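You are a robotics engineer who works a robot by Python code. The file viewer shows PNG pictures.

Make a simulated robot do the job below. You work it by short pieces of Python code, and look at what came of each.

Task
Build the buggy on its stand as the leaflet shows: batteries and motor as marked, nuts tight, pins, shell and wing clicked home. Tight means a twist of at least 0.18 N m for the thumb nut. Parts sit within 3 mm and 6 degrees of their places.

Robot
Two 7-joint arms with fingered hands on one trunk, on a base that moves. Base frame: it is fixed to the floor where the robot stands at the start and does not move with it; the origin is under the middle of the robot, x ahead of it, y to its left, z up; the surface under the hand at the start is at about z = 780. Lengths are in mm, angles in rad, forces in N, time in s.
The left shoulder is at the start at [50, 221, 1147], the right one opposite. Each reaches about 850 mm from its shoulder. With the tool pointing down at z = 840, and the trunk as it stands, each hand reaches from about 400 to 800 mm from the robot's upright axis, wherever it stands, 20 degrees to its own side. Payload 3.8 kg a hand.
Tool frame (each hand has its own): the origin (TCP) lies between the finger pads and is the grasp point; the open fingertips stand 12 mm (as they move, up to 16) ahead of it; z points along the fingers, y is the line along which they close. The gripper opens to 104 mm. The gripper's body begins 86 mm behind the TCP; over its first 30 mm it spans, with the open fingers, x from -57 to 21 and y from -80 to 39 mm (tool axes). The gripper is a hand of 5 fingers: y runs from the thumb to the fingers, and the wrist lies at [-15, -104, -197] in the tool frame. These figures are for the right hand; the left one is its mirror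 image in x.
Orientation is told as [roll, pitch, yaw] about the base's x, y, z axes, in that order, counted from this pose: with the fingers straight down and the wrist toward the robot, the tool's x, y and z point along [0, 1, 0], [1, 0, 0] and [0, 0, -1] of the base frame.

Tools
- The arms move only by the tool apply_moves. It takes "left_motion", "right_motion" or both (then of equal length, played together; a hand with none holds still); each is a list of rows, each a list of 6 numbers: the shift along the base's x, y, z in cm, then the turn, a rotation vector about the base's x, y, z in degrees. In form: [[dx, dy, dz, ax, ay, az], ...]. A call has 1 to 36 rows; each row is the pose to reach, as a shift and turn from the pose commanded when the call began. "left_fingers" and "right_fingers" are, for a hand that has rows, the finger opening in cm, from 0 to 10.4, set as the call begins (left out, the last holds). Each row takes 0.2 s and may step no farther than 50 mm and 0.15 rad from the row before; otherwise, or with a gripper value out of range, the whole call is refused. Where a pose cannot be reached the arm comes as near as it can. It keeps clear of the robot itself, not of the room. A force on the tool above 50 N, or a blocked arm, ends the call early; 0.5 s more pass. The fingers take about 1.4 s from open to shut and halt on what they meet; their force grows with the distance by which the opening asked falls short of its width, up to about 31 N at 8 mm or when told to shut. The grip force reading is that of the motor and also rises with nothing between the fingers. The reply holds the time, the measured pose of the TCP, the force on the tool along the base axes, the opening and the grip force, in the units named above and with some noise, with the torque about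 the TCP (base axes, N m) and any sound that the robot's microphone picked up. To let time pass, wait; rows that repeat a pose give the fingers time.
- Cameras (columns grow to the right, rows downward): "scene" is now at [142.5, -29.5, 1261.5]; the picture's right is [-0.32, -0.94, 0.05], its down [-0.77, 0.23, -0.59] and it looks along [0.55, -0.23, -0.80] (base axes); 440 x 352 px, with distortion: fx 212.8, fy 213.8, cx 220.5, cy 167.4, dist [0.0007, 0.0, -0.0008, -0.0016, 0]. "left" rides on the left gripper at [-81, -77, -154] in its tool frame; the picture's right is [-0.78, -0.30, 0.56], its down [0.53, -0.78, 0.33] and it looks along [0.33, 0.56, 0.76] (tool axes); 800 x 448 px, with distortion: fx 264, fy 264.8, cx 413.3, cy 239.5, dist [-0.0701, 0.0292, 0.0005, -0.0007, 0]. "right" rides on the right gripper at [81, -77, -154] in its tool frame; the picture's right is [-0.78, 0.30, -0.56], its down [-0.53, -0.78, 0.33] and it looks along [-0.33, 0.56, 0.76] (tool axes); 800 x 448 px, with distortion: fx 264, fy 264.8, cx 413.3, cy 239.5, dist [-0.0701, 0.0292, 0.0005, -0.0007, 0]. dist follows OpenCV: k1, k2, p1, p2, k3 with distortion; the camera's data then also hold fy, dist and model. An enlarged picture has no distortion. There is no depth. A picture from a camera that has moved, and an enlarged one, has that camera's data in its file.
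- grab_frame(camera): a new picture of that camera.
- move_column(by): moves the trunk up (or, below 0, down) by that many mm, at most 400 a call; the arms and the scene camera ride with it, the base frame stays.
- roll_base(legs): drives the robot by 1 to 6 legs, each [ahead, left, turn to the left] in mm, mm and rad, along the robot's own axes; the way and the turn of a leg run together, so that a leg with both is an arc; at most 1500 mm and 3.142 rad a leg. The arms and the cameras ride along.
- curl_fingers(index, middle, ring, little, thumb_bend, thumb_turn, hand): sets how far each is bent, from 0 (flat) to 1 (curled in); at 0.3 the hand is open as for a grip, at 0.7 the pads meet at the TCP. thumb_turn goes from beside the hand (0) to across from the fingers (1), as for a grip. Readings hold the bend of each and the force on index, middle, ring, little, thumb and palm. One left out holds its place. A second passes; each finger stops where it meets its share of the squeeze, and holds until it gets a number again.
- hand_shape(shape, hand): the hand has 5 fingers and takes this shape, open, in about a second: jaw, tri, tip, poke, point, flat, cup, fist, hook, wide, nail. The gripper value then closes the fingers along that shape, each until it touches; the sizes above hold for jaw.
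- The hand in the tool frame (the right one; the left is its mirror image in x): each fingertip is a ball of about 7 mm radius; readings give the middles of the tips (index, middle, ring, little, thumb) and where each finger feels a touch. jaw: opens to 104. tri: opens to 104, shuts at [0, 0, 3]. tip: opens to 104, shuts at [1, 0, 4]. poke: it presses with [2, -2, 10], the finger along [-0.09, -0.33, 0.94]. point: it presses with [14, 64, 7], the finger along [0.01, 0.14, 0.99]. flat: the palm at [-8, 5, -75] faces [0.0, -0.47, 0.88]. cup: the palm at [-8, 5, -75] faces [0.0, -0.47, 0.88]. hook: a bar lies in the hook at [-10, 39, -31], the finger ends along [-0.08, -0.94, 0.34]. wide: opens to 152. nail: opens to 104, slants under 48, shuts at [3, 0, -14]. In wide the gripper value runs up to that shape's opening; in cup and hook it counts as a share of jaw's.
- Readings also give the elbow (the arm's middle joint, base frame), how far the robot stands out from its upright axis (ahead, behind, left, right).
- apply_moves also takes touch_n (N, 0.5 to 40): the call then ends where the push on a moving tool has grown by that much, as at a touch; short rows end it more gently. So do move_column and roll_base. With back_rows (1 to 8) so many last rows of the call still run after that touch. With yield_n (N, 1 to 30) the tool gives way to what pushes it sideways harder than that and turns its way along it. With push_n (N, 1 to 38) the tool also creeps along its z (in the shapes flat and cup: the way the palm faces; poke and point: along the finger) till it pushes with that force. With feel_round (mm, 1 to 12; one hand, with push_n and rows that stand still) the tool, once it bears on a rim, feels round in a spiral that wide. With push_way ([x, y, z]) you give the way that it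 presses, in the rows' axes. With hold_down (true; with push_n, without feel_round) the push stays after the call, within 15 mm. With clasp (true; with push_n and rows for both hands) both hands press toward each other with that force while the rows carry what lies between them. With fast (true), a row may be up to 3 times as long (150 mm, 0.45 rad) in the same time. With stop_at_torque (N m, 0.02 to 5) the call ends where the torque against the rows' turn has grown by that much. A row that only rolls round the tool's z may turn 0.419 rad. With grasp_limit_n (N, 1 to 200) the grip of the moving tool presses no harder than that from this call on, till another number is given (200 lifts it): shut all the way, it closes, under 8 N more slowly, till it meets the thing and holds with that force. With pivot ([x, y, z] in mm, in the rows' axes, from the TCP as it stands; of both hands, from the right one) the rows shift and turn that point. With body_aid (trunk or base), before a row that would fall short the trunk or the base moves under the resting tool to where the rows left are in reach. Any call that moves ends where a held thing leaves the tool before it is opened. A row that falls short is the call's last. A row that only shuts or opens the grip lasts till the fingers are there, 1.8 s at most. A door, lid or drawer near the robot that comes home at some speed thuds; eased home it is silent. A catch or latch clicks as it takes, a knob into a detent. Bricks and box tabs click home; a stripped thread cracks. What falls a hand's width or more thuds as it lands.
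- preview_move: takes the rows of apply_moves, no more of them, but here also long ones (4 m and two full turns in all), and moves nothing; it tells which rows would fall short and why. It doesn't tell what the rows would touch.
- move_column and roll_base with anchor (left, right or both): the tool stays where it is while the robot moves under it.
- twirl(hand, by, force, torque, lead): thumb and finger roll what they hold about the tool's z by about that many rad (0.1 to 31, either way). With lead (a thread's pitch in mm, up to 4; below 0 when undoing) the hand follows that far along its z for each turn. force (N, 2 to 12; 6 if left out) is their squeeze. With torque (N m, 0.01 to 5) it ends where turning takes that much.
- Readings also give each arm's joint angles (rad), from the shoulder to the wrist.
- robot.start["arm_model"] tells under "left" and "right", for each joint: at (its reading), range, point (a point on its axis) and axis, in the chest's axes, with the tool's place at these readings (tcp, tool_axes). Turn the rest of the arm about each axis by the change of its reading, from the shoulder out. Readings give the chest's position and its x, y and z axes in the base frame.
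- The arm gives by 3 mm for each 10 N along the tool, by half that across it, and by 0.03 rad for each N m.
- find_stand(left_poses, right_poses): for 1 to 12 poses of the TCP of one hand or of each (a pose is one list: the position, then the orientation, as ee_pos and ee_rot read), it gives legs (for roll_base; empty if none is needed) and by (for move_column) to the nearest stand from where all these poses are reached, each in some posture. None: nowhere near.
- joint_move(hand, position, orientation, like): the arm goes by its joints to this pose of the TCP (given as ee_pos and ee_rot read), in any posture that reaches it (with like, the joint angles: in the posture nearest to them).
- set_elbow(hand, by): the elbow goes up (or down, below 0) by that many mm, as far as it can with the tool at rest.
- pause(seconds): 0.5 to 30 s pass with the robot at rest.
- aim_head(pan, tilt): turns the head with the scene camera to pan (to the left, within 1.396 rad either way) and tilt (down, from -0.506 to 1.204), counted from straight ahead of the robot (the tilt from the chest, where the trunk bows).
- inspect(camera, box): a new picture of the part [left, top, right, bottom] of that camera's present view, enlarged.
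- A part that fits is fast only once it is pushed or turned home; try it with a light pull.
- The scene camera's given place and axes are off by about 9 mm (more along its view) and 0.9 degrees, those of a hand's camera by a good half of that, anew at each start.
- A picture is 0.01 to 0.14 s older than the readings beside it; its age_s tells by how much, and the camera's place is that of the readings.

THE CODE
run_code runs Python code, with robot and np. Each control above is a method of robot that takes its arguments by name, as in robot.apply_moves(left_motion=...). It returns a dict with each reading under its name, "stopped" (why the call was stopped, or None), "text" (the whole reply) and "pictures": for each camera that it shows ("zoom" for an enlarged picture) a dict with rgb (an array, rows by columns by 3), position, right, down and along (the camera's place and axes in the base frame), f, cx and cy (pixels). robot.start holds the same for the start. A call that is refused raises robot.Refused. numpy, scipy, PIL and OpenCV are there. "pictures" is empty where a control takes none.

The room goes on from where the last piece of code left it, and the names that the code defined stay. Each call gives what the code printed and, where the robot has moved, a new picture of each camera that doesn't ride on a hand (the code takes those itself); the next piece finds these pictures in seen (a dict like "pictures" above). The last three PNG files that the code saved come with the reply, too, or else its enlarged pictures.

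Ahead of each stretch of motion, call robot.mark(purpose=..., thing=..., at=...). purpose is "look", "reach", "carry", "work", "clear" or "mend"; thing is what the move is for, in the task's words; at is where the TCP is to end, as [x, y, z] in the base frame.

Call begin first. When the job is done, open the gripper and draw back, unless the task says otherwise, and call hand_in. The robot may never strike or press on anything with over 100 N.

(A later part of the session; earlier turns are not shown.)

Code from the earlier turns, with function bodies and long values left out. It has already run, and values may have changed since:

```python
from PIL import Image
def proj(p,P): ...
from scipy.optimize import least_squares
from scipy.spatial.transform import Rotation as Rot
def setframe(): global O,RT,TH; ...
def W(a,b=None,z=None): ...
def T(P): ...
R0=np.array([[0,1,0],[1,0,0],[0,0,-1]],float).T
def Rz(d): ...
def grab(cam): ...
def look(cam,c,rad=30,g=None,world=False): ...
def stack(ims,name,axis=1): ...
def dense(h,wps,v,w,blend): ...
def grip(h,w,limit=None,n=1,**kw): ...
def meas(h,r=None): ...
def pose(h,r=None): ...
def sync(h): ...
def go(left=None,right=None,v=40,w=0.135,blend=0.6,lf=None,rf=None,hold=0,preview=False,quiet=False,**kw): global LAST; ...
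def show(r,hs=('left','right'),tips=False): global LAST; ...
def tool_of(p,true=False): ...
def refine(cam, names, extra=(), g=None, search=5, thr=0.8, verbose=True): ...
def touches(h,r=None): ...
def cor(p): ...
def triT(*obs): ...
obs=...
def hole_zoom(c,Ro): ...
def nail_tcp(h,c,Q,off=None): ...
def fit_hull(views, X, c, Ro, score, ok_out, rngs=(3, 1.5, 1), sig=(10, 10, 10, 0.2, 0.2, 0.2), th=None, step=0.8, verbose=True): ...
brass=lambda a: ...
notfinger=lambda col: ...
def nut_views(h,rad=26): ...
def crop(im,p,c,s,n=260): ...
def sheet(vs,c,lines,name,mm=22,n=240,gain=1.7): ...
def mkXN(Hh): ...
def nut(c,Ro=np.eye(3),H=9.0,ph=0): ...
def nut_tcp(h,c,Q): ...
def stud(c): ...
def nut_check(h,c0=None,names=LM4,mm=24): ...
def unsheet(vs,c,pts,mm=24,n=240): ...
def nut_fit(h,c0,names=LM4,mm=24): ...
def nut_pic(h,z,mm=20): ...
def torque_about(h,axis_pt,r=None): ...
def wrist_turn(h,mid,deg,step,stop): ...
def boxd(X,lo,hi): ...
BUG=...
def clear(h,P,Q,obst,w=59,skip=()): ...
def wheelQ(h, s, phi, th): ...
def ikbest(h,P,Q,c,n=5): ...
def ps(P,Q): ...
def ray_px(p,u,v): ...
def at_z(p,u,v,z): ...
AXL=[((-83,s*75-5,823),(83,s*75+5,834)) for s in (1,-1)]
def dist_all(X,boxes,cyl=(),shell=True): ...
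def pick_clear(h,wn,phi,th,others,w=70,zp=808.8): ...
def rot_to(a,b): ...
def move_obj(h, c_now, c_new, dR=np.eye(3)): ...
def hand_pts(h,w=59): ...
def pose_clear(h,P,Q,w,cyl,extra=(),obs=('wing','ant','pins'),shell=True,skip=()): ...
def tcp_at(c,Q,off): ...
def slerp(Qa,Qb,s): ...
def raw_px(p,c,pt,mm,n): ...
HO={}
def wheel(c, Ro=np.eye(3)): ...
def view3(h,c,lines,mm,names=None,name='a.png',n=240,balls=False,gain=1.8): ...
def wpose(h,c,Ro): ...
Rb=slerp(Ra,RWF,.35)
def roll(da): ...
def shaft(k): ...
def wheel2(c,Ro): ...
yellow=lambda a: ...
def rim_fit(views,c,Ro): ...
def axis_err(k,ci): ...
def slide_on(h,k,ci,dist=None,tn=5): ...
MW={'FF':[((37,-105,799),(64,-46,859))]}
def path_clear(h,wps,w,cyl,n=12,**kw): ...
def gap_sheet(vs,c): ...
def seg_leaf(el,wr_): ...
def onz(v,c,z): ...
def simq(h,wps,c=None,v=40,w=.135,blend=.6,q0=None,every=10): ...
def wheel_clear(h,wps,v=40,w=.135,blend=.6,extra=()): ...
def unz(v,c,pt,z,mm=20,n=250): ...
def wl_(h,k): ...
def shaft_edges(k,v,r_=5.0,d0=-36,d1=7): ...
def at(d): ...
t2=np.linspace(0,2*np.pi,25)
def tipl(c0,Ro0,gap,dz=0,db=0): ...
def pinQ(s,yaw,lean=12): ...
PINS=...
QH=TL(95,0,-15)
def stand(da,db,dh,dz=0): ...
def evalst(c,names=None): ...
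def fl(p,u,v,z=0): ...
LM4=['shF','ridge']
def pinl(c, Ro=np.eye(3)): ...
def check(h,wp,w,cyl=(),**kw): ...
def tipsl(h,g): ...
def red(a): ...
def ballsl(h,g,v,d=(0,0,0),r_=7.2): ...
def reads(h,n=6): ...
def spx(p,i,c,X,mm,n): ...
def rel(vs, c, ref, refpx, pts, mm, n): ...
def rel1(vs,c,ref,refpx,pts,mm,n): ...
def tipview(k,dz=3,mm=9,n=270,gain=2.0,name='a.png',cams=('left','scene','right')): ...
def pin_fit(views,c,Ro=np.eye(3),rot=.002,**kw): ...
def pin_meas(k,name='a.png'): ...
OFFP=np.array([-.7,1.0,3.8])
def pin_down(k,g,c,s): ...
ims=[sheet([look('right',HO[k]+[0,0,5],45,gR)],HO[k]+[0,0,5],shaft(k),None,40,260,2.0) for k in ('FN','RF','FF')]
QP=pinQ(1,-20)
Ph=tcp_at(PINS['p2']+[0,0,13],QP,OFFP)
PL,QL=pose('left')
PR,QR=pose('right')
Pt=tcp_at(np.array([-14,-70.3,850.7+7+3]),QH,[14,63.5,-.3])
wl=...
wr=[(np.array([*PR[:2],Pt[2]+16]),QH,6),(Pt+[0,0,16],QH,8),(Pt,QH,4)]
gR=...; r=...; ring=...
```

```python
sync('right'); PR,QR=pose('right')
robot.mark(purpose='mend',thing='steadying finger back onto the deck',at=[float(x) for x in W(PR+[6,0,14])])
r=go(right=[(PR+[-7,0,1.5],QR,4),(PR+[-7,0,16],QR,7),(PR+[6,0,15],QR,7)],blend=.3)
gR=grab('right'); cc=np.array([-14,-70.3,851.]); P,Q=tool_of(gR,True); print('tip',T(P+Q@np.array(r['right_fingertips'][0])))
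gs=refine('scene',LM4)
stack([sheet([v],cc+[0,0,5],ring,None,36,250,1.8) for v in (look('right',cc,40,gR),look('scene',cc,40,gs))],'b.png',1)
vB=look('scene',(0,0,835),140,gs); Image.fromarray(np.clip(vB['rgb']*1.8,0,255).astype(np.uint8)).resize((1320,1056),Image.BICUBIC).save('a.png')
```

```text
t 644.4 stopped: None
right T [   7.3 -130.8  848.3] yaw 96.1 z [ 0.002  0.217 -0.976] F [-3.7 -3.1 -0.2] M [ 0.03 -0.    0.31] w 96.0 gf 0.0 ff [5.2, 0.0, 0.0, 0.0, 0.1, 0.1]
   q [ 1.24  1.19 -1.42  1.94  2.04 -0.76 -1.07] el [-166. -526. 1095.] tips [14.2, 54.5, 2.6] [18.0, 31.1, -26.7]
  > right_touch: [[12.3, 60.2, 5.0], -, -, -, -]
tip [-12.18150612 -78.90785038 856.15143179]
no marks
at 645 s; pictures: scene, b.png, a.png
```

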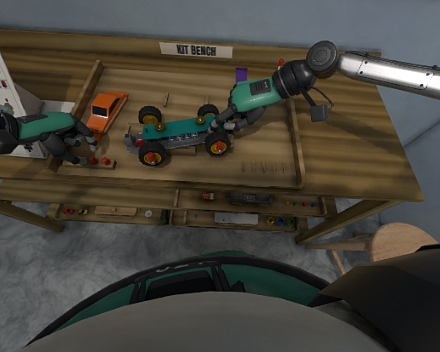

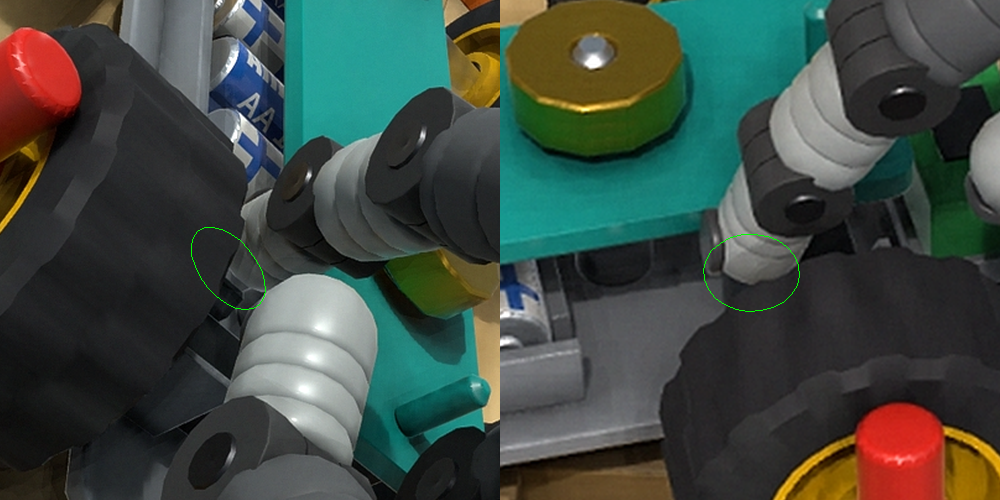

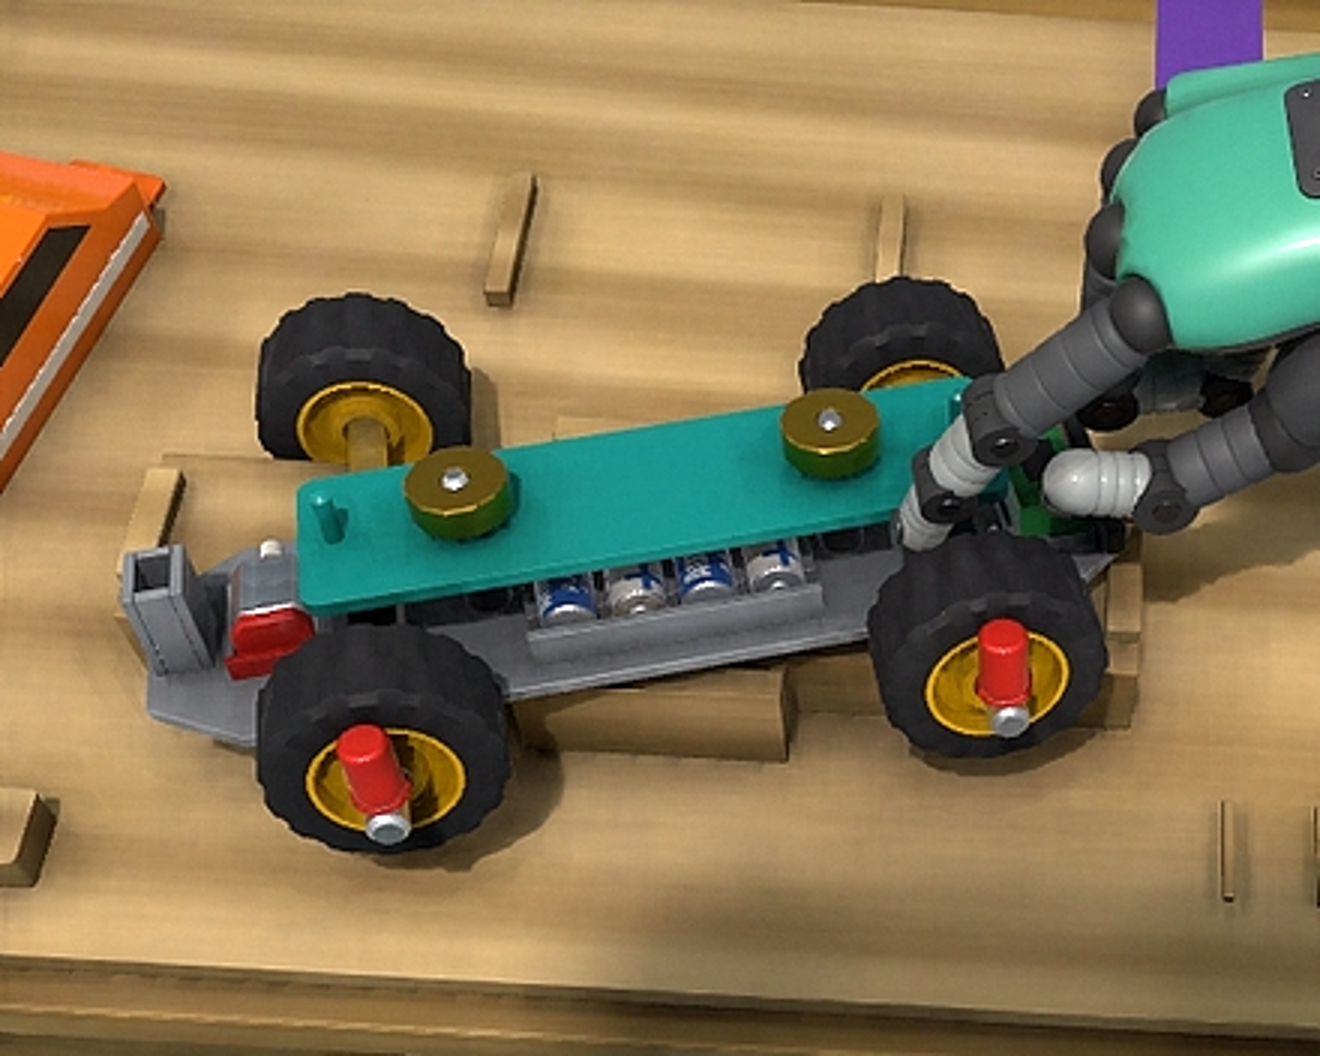

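```python
gR=grab('right'); gL=grab('left'); gs=grab('scene')
Image.fromarray(np.clip(gR['rgb']*1.6,0,255).astype(np.uint8)).resize((1600,896),Image.BICUBIC).save('a.png')
Image.fromarray(np.clip(gL['rgb']*1.6,0,255).astype(np.uint8)).resize((1600,896),Image.BICUBIC).save('b.png')
ims=[]
for c in ((20,100,830),(20,0,830),(20,-90,830),(-40,100,825),(-40,0,825),(-40,-90,825)):
    ims.append(sheet([look('scene',c,68,gs)],np.array(c,float),[],None,52,270,2.0))
Image.fromarray(np.vstack([np.hstack(ims[:3]),np.hstack(ims[3:])])).save('c.png')
```

```text
at 645 s; pictures: a.png, b.png, c.png
```

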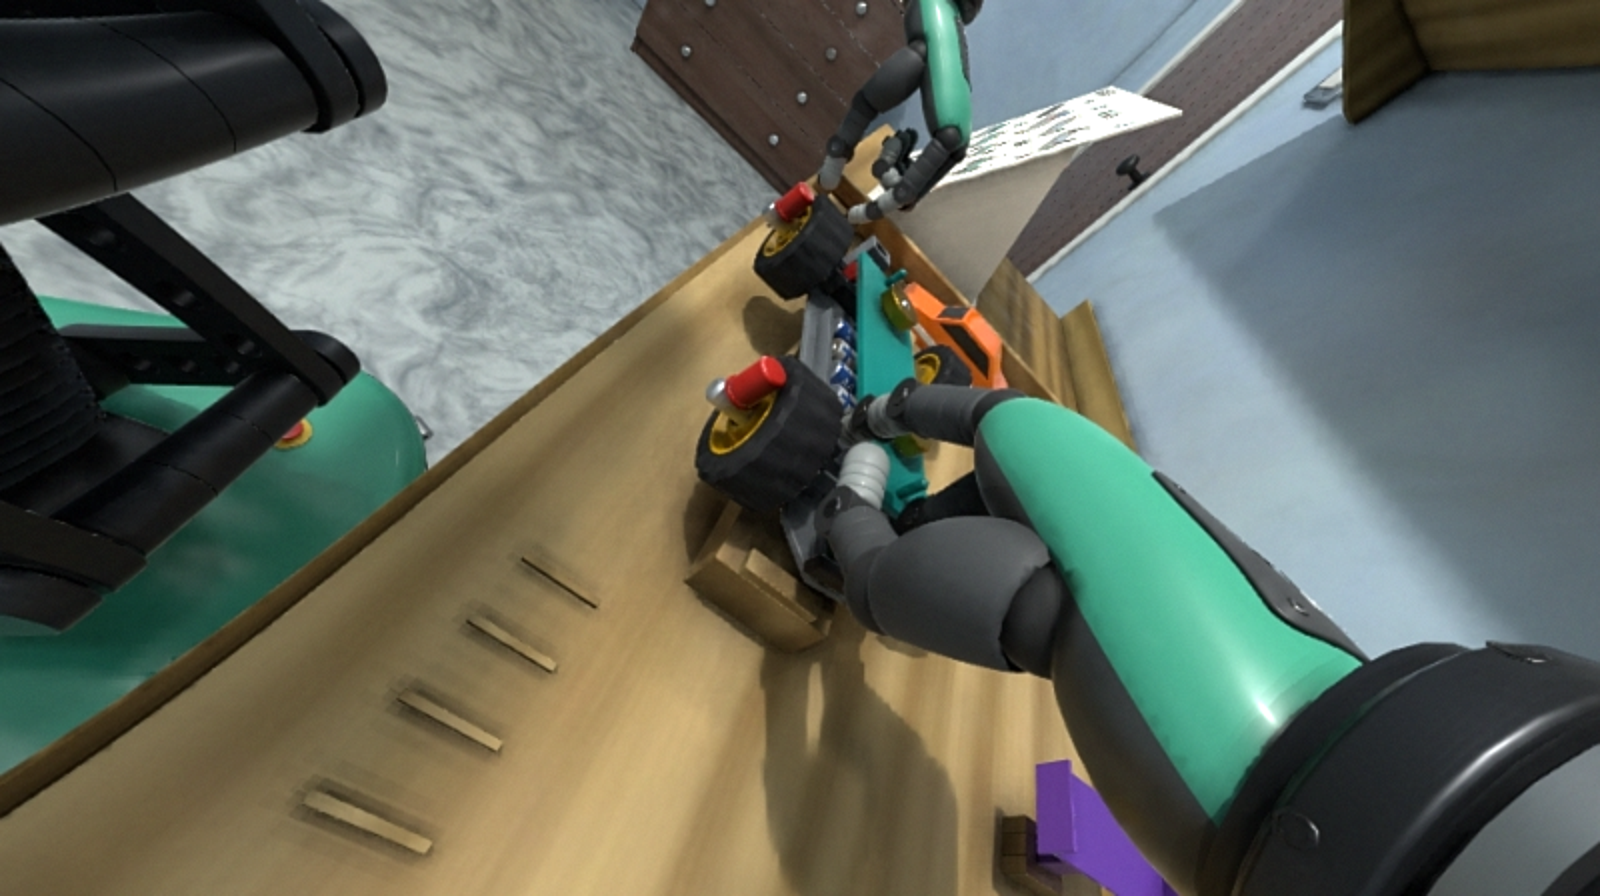

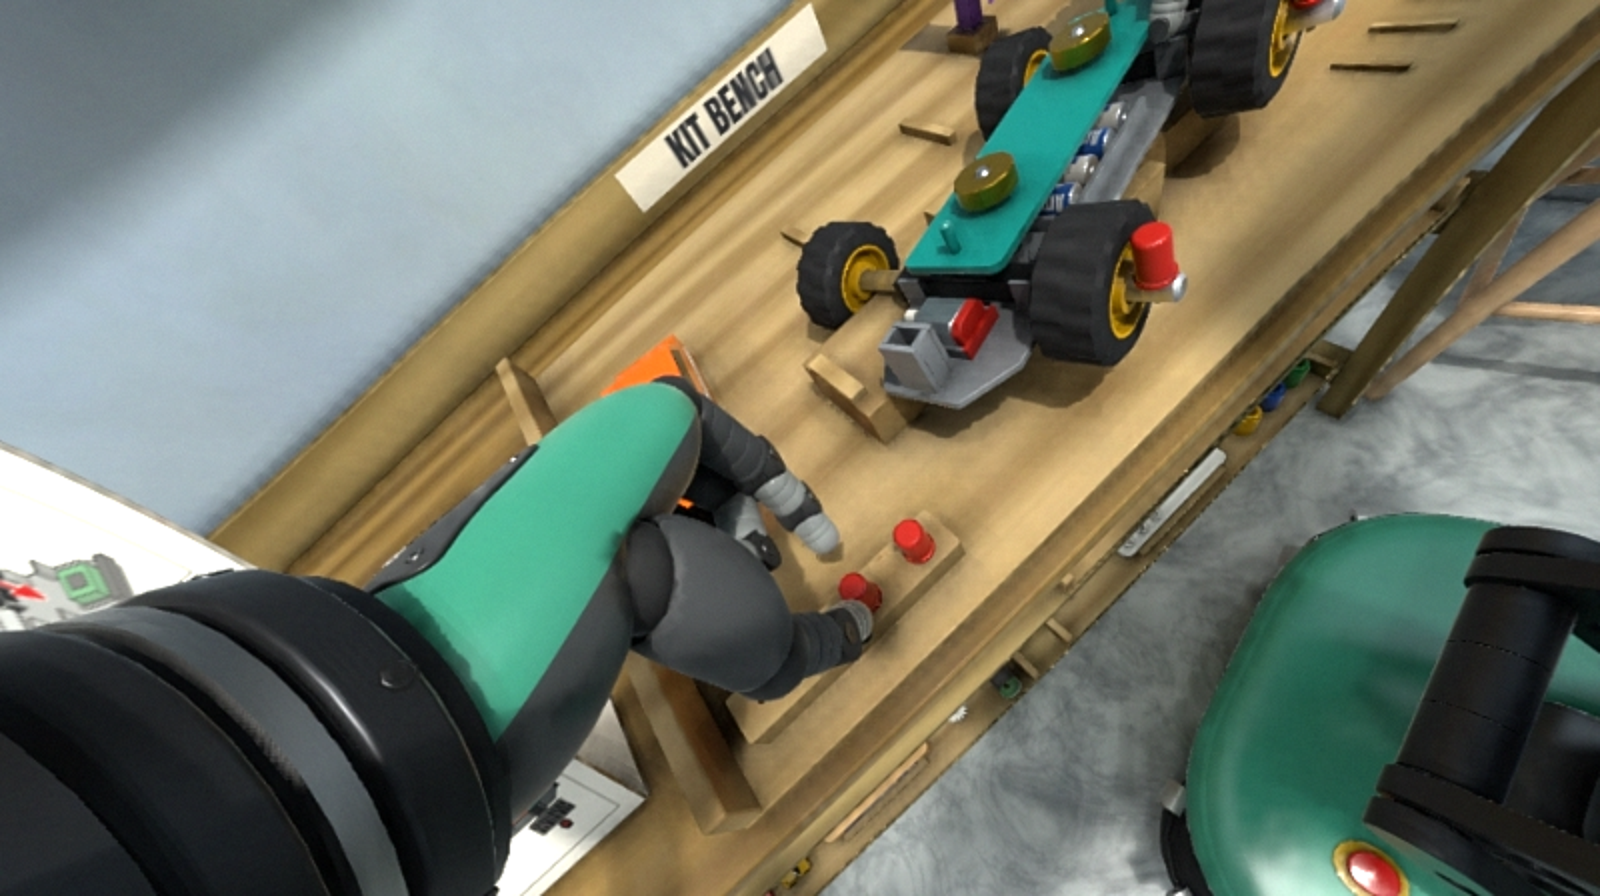

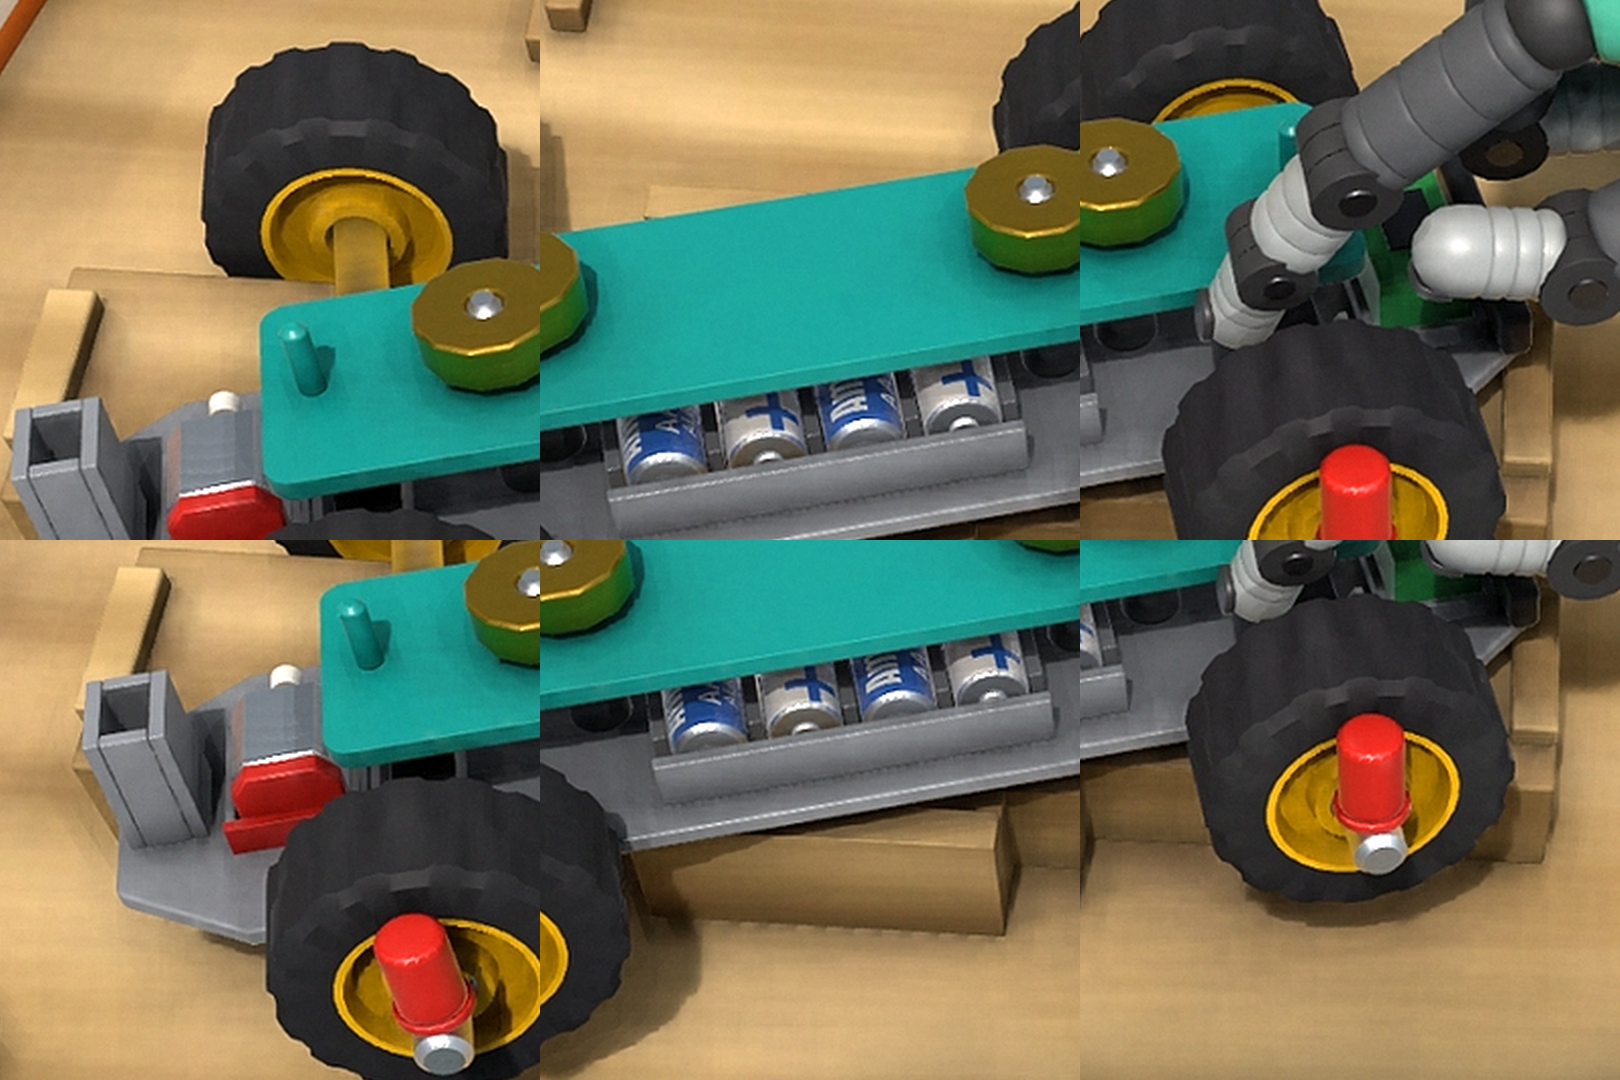

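```python
VL=[look('left',c,55,gL) for c in ((-15,100,840),(10,-60,850))]; VS=[look('scene',c,68,gs) for c in ((-15,100,840),(10,-60,850))]; VR=[look('right',c,60,gR) for c in ((-15,100,840),(0,-75,850))]
CS=[np.array(c,float) for c in ((-15,100,845),(5,-60,855))]
sheet([VL[0],VS[0]],CS[0],[],'a.png',62,400,1.9); sheet([VL[1],VS[1]],CS[1],[],'b.png',62,400,1.9); sheet([VR[0]],CS[0],[],None,62,400,1.9)
stack([sheet([VR[0]],CS[0],[],None,62,400,1.9),sheet([VR[1]],CS[1],[],None,62,400,2.2)],'c.png',1)
```

```text
at 645 s; pictures: a.png, b.png, c.png
```

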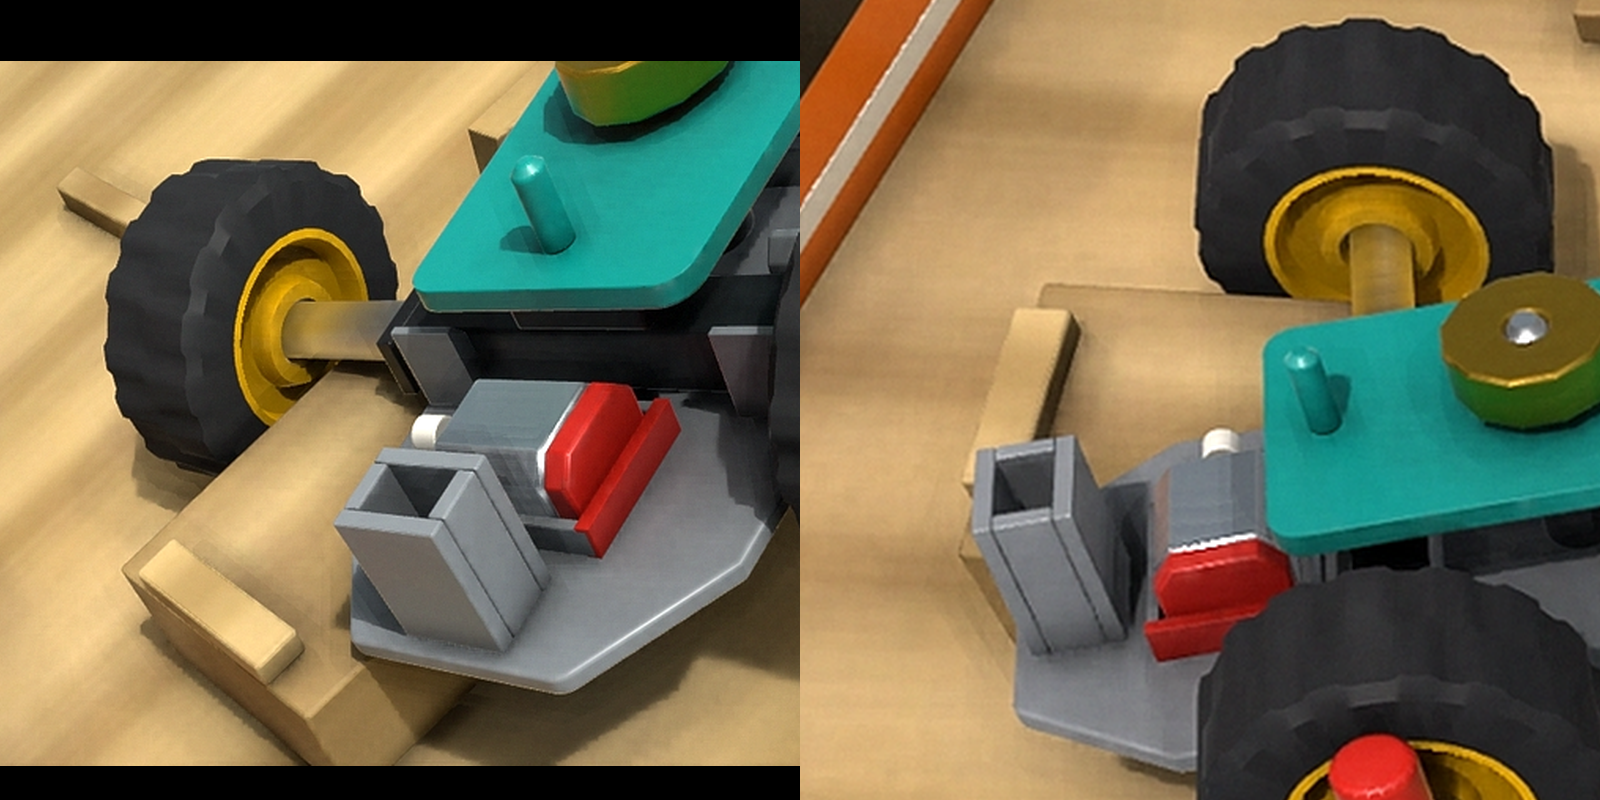

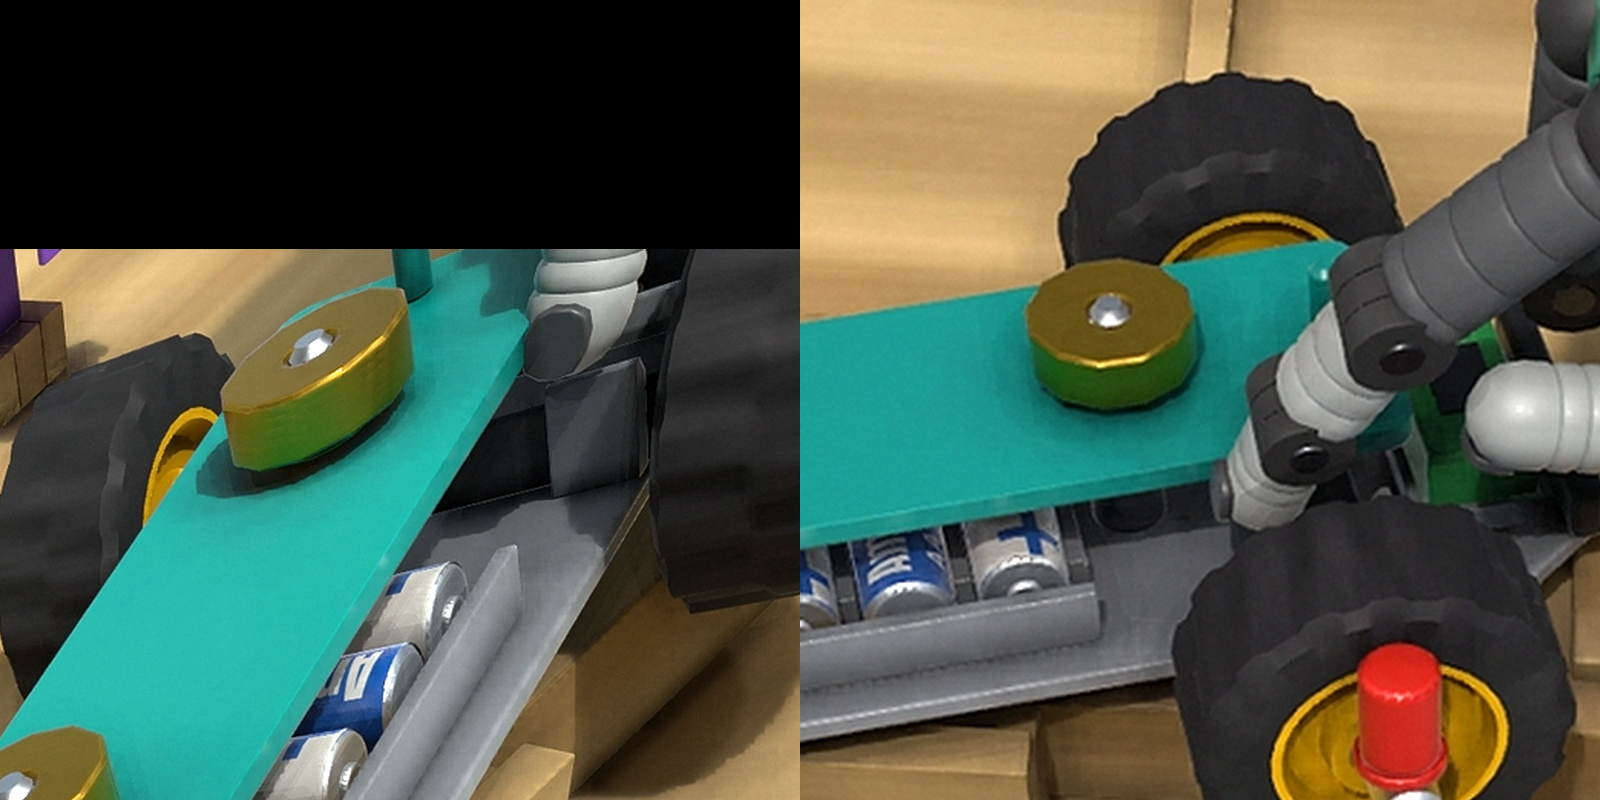

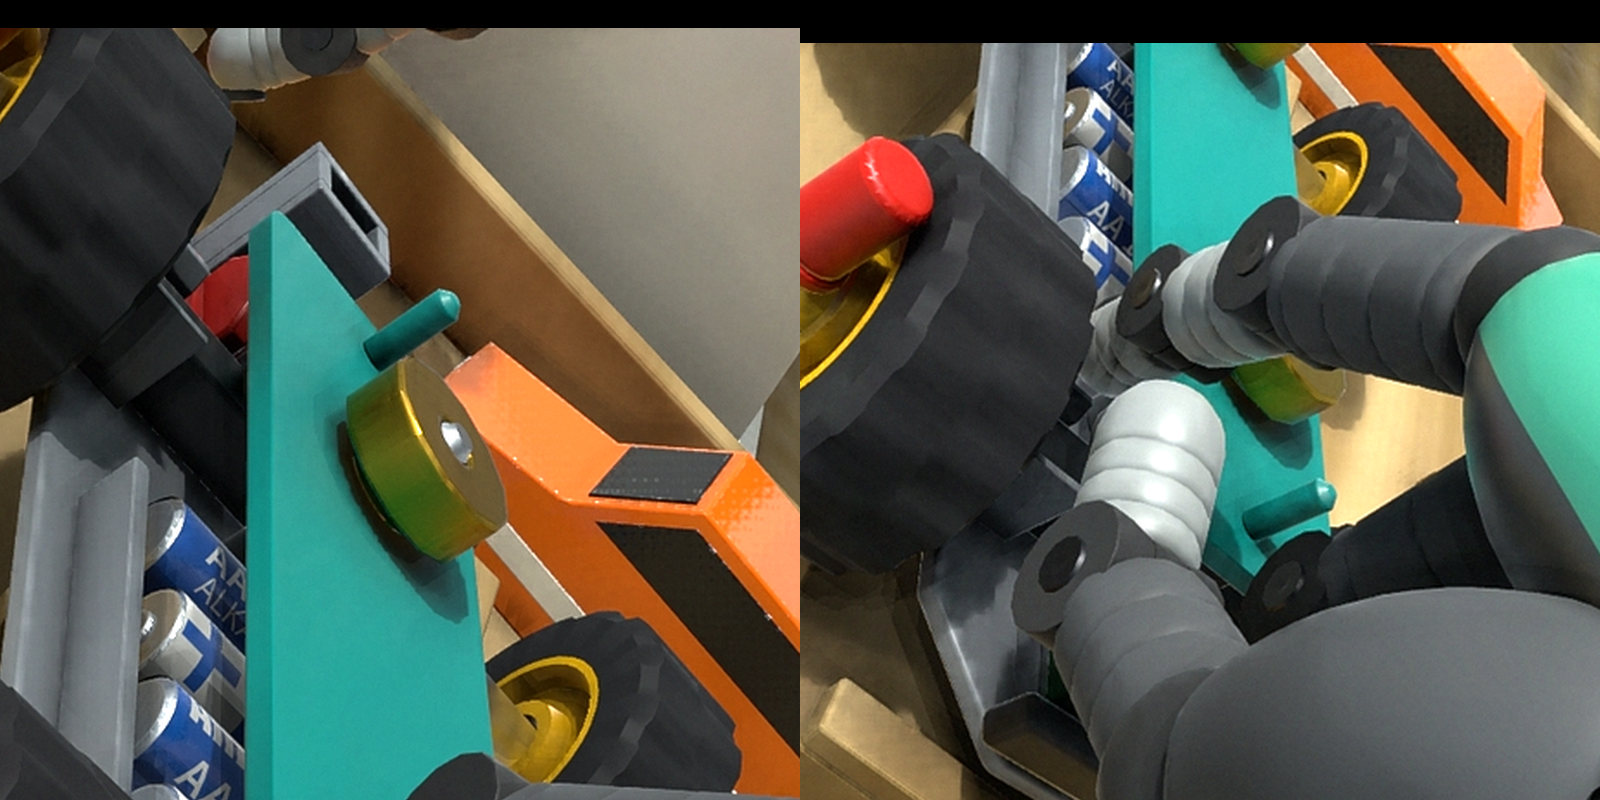

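```python
def ray_obs(p,c,pt,mm,n):
    q=cor(p); k=q['f']/((W(c)-q['position'])@q['along']); s=n/mm/k; u0,v0=(proj(q,W(c))[0]*s).astype(int)
    return (p,s,pt[0]%(2*n)+u0-n,pt[1]%(2*n)+v0-n)
def O(V,i,pt): return ray_obs(V[i],CS[i],pt,62,400)
obs={'pegR':[O(VL,0,(527,166)),O(VS,0,(1303,354)),O(VR,0,(447,301))],'studR':[O(VS,0,(1526,325)),O(VR,0,(457,440))],'sock':[O(VL,0,(412,484)),O(VS,0,(1026,480)),O(VR,0,(353,200))],
     'studF':[O(VL,1,(311,345)),O(VS,1,(1109,309))],'pegF':[O(VS,1,(1319,272)),O(VR,1,(1326,492))],'pinFN':[O(VS,1,(1398,668)),O(VR,1,(897,178))],'pinRN':[O(VS,0,(1375,765))]}
MOD={'pegR':(0,79.7,863.5),'pegF':(0,-79.7,863.5),'studR':(0,47,862.7),'studF':(0,-47,862.7),'sock':(0,124.5,850),'pinFN':(-74.5,-75,851.6),'pinRN':(-74,75,851.6)}
for k,o in obs.items():
    if len(o)>1: print(k,triT(*o).round(1))
C0=np.array([0,0,820.])
def bug_fit(obs,MOD,x0=np.zeros(6)):
    def res(x):
        Rb=Rot.from_rotvec(x[3:]).as_matrix(); out=[]
        for k,o in obs.items():
            X=C0+x[:3]+Rb@(np.array(MOD[k])-C0)
            for p,s,u,v in o:
                q=cor(p); kk=q['f']/((W(X)-q['position'])@q['along']); out+=list(((proj(q,W(X))[0]+.5)*s-.5-[u,v])/s/kk*(3 if p['cam']=='scene' else 1))
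        return np.array(out)
    s=least_squares(res,x0,loss='soft_l1'); Rb=Rot.from_rotvec(s.x[3:]); print('shift',s.x[:3].round(1),'rot about z,a,b',Rb.as_euler('ZXY',degrees=True).round(1),'res',np.abs(s.fun).max().round(1)); return s.x[:3],Rb.as_matrix()
tb,Rb=bug_fit(obs,MOD); BX=lambda X:C0+tb+(np.array(X,float)-C0)@Rb.T
for n,X in dict(under_FN=(-36,-100,819.8),under_FF=(36,-100,819.8),under_RN=(-36,100,819.8),under_RF=(36,100,819.8),mid_far=(36,-36,819.8),mid_far2=(36,36,819.8),mid_near=(-36,-36,819.8),mid_near2=(-36,36,819.8),nose=(0,-120,819.8),tail=(0,133,819.8),FFwheel=(61,-75,799.4),RFwheel=(76,75,799.4),deckedge=(-22.5,-70,850.7)).items(): print(n,BX(X).round(1))
```

```text
Traceback (most recent call last):
  File "code219", line 5, in <module>
    obs={'pegR':[O(VL,0,(527,166)),O(VS,0,(1303,354)),O(VR,0,(447,301))],'studR':[O(VS,0,(1526,325)),O(VR,0,(457,440))],'sock':[O(VL,0,(412,484)),O(VS,0,(1026,480)),O(VR,0,(353,200))],
                 ~^^^^^^^^^^^^^^^^
  File "code219", line 4, in O
    def O(V,i,pt): return ray_obs(V[i],CS[i],pt,62,400)
                          ~~~~~~~^^^^^^^^^^^^^^^^^^^^^^
  File "code219", line 2, in ray_obs
    q=cor(p); k=q['f']/((W(c)-q['position'])@q['along']); s=n/mm/k; u0,v0=(proj(q,W(c))[0]*s).astype(int)
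                         ~^^^
  File "code12", line 12, in W
    return O+v@RT.T
           ~^~~~~~~
TypeError: unsupported operand type(s) for +: 'function' and 'float'
at 645 s; pictures: none, as the robot has not moved
```

```python
O=np.array([-66.0,-75.1,0])-RT@np.array([-442.44904118,-95.17644022,0]); print(O,T([-76.4,26.1,0]))
import types
used=set()
for n,f in list(globals().items()):
    if isinstance(f,types.FunctionType) and f.__globals__ is globals():
        def names(co):
            s=set(co.co_names)
            for c in co.co_consts:
                if isinstance(c,types.CodeType): s|=names(c)
            return s
        used|=names(f.__code__)
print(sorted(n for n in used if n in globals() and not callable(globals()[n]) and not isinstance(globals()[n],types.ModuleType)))
def ob_(V,i,pt): return ray_obs(V[i],CS[i],pt,62,400)
bobs={'pegR':[ob_(VL,0,(527,166)),ob_(VS,0,(1303,354)),ob_(VR,0,(447,301))],'studR':[ob_(VS,0,(1526,325)),ob_(VR,0,(457,440))],'sock':[ob_(VL,0,(412,484)),ob_(VS,0,(1026,480)),ob_(VR,0,(353,200))],
     'studF':[ob_(VL,1,(311,345)),ob_(VS,1,(1109,309))],'pegF':[ob_(VS,1,(1319,272)),ob_(VR,1,(1326,492))],'pinFN':[ob_(VS,1,(1398,668)),ob_(VR,1,(897,178))],'pinRN':[ob_(VS,0,(1375,765))]}
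BMOD={'pegR':(0,79.7,863.5),'pegF':(0,-79.7,863.5),'studR':(0,47,862.7),'studF':(0,-47,862.7),'sock':(0,124.5,850),'pinFN':(-74.5,-75,851.6),'pinRN':(-74,75,851.6)}
for k,o in bobs.items():
    if len(o)>1: print(k,triT(*o).round(1))
BC0=np.array([0,0,820.])
def bug_fit(obs,x0=np.zeros(6)):
    def res(x):
        Rb=Rot.from_rotvec(x[3:]).as_matrix(); out=[]
        for k,o in obs.items():
            X=BC0+x[:3]+Rb@(np.array(BMOD[k])-BC0)
            for p,s,u,v in o:
                q=cor(p); kk=q['f']/((W(X)-q['position'])@q['along']); out+=list(((proj(q,W(X))[0]+.5)*s-.5-[u,v])/s/kk*(3 if p['cam']=='scene' else 1))
        return np.array(out)
    s=least_squares(res,x0,loss='soft_l1'); Rb=Rot.from_rotvec(s.x[3:]); print('shift',s.x[:3].round(1),'rot about z,a,b',Rb.as_euler('ZXY',degrees=True).round(1),'res',np.abs(s.fun).max().round(1)); return s.x[:3],Rb.as_matrix()
tb,Rb=bug_fit(bobs); BX=lambda X:BC0+tb+(np.array(X,float)-BC0)@Rb.T
for n,X in dict(under_FN=(-36,-100,819.8),under_FF=(36,-100,819.8),under_RN=(-36,100,819.8),under_RF=(36,100,819.8),mid_far=(36,-36,819.8),mid_far2=(36,36,819.8),mid_near=(-36,-36,819.8),mid_near2=(-36,36,819.8),nose=(0,-120,819.8),tail=(0,133,819.8),FFwheel=(61,-75,799.4),RFwheel=(76,75,799.4),deckedge=(-22.5,-70,850.7)).items(): print(n,BX(X).round(1))
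```

```text
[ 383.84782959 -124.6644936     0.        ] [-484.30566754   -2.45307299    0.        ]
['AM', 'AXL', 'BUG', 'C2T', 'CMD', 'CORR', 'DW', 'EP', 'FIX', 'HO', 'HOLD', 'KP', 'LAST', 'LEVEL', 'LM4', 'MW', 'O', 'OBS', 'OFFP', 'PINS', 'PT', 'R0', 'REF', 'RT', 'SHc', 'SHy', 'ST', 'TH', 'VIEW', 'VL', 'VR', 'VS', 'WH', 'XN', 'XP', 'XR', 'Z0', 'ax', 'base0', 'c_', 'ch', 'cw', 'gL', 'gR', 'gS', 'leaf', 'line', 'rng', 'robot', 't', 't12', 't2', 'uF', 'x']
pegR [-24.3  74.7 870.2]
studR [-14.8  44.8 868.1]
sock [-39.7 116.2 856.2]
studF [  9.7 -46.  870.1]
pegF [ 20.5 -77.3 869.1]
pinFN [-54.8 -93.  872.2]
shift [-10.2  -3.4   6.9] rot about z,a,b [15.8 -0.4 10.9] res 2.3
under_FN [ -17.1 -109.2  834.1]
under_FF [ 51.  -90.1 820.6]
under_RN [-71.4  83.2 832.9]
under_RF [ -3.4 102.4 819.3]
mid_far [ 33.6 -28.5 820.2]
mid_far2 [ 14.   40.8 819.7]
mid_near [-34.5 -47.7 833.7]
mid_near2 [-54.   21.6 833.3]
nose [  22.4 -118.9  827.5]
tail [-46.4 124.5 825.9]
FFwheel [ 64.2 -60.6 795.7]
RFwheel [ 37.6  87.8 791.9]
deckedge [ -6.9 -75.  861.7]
at 645 s; pictures: none, as the robot has not moved
```

```python
print(BX((0,124.5,850)))
QT=RT@Rb@Rz(-8)@R0  # nearly square to the tower
QT=RT@Rb@R0
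cT=np.array([-39.7,116.2,856.2]); up=Rb[:,2]
Ph=tcp_at(cT+up*15,QT,OFFP); PL,QL=pose('left'); print(PL,Ph)
wl=[(PL+[4,-6,28],slerp(QL,QT,.15),20),((-52,150,888),slerp(QL,QT,.7)),(Ph+up*6,QT,15),(Ph,QT,8)]
# clearance against the buggy as it lies now
def clear_b(h,P,Q,w):
    A=hand_pts(h,w); X=np.array(P)+A[:,:3]@(RT.T@Q).T; Y=(X-BC0-tb)@Rb+BC0
    d=dist_all(Y,[BUG[0],BUG[1],BUG[3],BUG[5]]+sum(MW.values(),[])+AXL,shell=False)-A[:,3]; return round(float(d.min()),1),int(d.argmin())
P_,qq,n=dense('left',wl,40,.135,.45); print([clear_b('left',P_[i],Rot.from_quat(qq[i]).as_matrix(),34) for i in range(0,len(P_),10)], clear_b('left',Ph-up*22,QT,34))
print(check('left',wl,34))
```

```text
[-38.65291927 118.08844014 855.60865844]
[-85.43529234 201.62784851 838.5714227 ] [-37.46000237 117.68048994 874.84726683]
[(58.2, 2), (58.1, 2), (57.4, 2), (56.5, 2), (55.8, 2), (53.7, 2), (47.6, 0), (41.0, 0), (35.2, 0), (30.6, 1), (26.6, 1), (22.9, 1), (19.6, 1), (17.7, 1), (17.1, 1), (15.6, 0), (13.6, 0), (12.3, 0), (11.9, 0)] (4.4, 0)
left err 0.0 margin 0.27 [ 1.48  0.9  -1.53  2.15  0.94 -1.41  1.33] [-303.  378. 1106.] [(11.7, 0), (32.2, 1), (13.4, 1), (8.1, 1)]
True
at 645 s; pictures: none, as the robot has not moved
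```

```python
robot.mark(purpose='mend',thing='buggy back into its stand (grip the rear tower)',at=[float(x) for x in W(Ph-up*22)])
r=go(left=wl,lf=33,blend=.45); show(r,['right'])
def towerl(c,Rm):
    X=np.array([(9.3,7,0),(-9.3,7,0),(-9.3,-7,0),(9.3,-7,0),(9.3,7,0)]); return [W(c+X@Rm.T)]
g=grab('left'); gs=grab('scene'); gR=grab('right'); P,Q=tool_of(g,True); print(T(P+Q@OFFP))
vs=[look('left',cT+up*5,40,g),look('scene',cT+up*5,40,gs),look('right',cT+up*5,40,gR)]
stack([sheet([v],cT+up*5,towerl(cT,Rb)+ballsl('left',g,v),None,36,270,1.9) for v in vs],'a.png',1)
```

```text
t 648.5 stopped: None
left T [-35.6 119.3 875.3] yaw 15.6 z [-0.174 -0.057 -0.983] F [ 0.3 -0.   0.8] M [-0.04 -0.04 -0.03] w 31.5 gf 0.0 ff [0.0, 0.0, 0.0, 0.0, 0.0, 0.0]
   q [ 1.29  0.88 -1.32  2.14  0.87 -1.49  1.26] el [-310.  374. 1071.] tips [-0.4, 24.5, 4.4] [0.4, -23.6, 3.6]
  > right_touch: [[10.6, 69.3, 2.7], -, -, -, -]
t 648.5 stopped: None
right T [   6.1 -130.2  847. ] yaw 96.3 z [ 0.001  0.213 -0.977] F [-6.4 -1.7 -0.1] M [ 0.02 -0.09  0.41] w 0.0 gf 0.2 ff [6.2, 0.0, 0.1, 0.1, 0.1, 0.1]
   q [ 1.28  1.19 -1.47  1.94  2.05 -0.75 -1.07] el [-163. -527. 1098.] tips [13.8, 62.6, 0.4] [18.0, 31.1, -26.7]
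  > right_touch: [[10.6, 69.3, 2.7], -, -, -, -]
[-34.87201446 117.58935561 871.38613313]
at 648 s; pictures: scene, a.png
```

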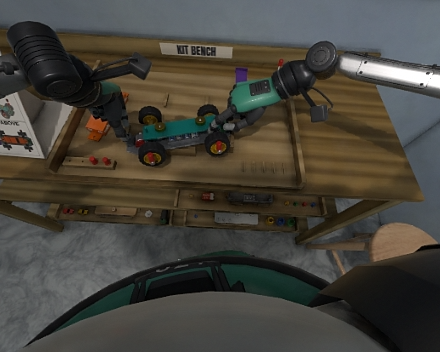

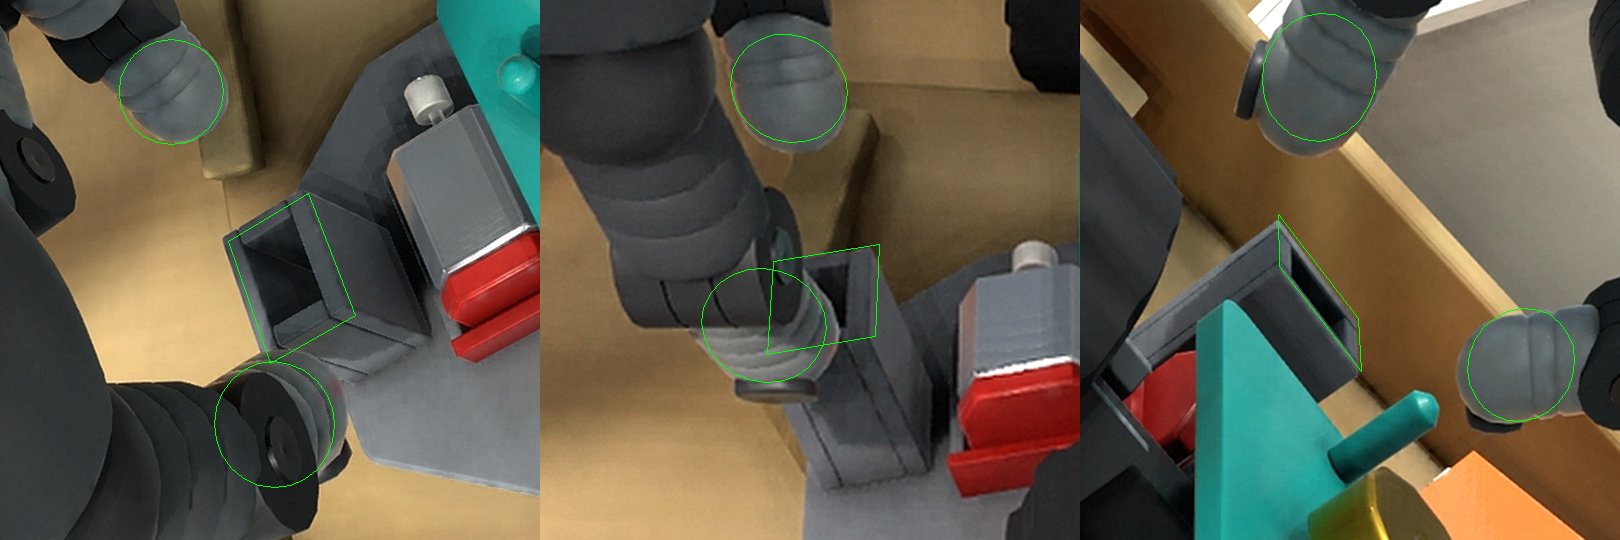

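```python
PL,QL=pose('left'); d=np.array([-2.0,.1,0])
r=go(left=[(PL+d-up*5,QL,4),(PL+d-up*22,QL,5)],touch_n=3,blend=.3)
if not r['stopped']: r=grip('left',8,limit=12,n=3); print(touches('left'),touches('right'),r['right_ft_force'])
g=grab('left'); gs=grab('scene'); gR=grab('right'); P,Q=tool_of(g,True); print(T(P+Q@OFFP))
vs=[look('left',cT,40,g),look('scene',cT,40,gs),look('right',cT,40,gR)]
stack([sheet([v],cT,towerl(cT,Rb),None,36,270,1.9) for v in vs],'a.png',1)
cf=np.array([-12,-75,858.]); vs=[look('left',cf,40,g),look('scene',cf,40,gs),look('right',cf,40,gR)]
stack([sheet([v],cf,[],None,36,270,2.2) for v in vs if v],'b.png',1)
```

```text
t 650.2 stopped: None
left T [-42.5 118.1 853.2] yaw 15.6 z [-0.174 -0.057 -0.983] F [0.7 0.2 0.1] M [-0.01 -0.03 -0.02] w 31.5 gf 0.1 ff [0.1, 0.0, 0.1, 0.0, 0.1, 0.1]
   q [ 1.24  0.89 -1.35  2.15  0.81 -1.46  1.28] el [-317.  376. 1068.] tips [-0.4, 24.5, 4.4] [0.4, -23.6, 3.6]
  > right_touch: [[10.6, 68.8, 2.2], -, -, -, -]
t 651.8 stopped: None
left T [-42.4 118.3 852.9] yaw 15.6 z [-0.174 -0.057 -0.983] F [0.1 0.6 1.2] M [-0.   -0.02  0.03] w 17.2 gf 11.8 ff [10.0, 0.1, 0.0, 0.1, 9.4, 0.1]
   q [ 1.24  0.89 -1.35  2.15  0.81 -1.46  1.28] el [-317.  376. 1068.] tips [0.6, 14.2, 4.2] [0.2, -14.0, 1.0]
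  > left_touch: [[0.7, 10.1, 3.0], -, -, -, [0.4, -9.0, 2.0]]
  > right_touch: [[11.1, 67.6, 3.5], -, -, -, -]
[[0.7, 10.1, 3.0], None, None, None, [0.4, -9.0, 2.0]] [[11.1, 67.6, 3.5], None, None, None, None] [-5.8, 0.4, 0.7]
[-42.19171786 116.43612746 849.32675577]
at 652 s; pictures: scene, a.png, b.png
```

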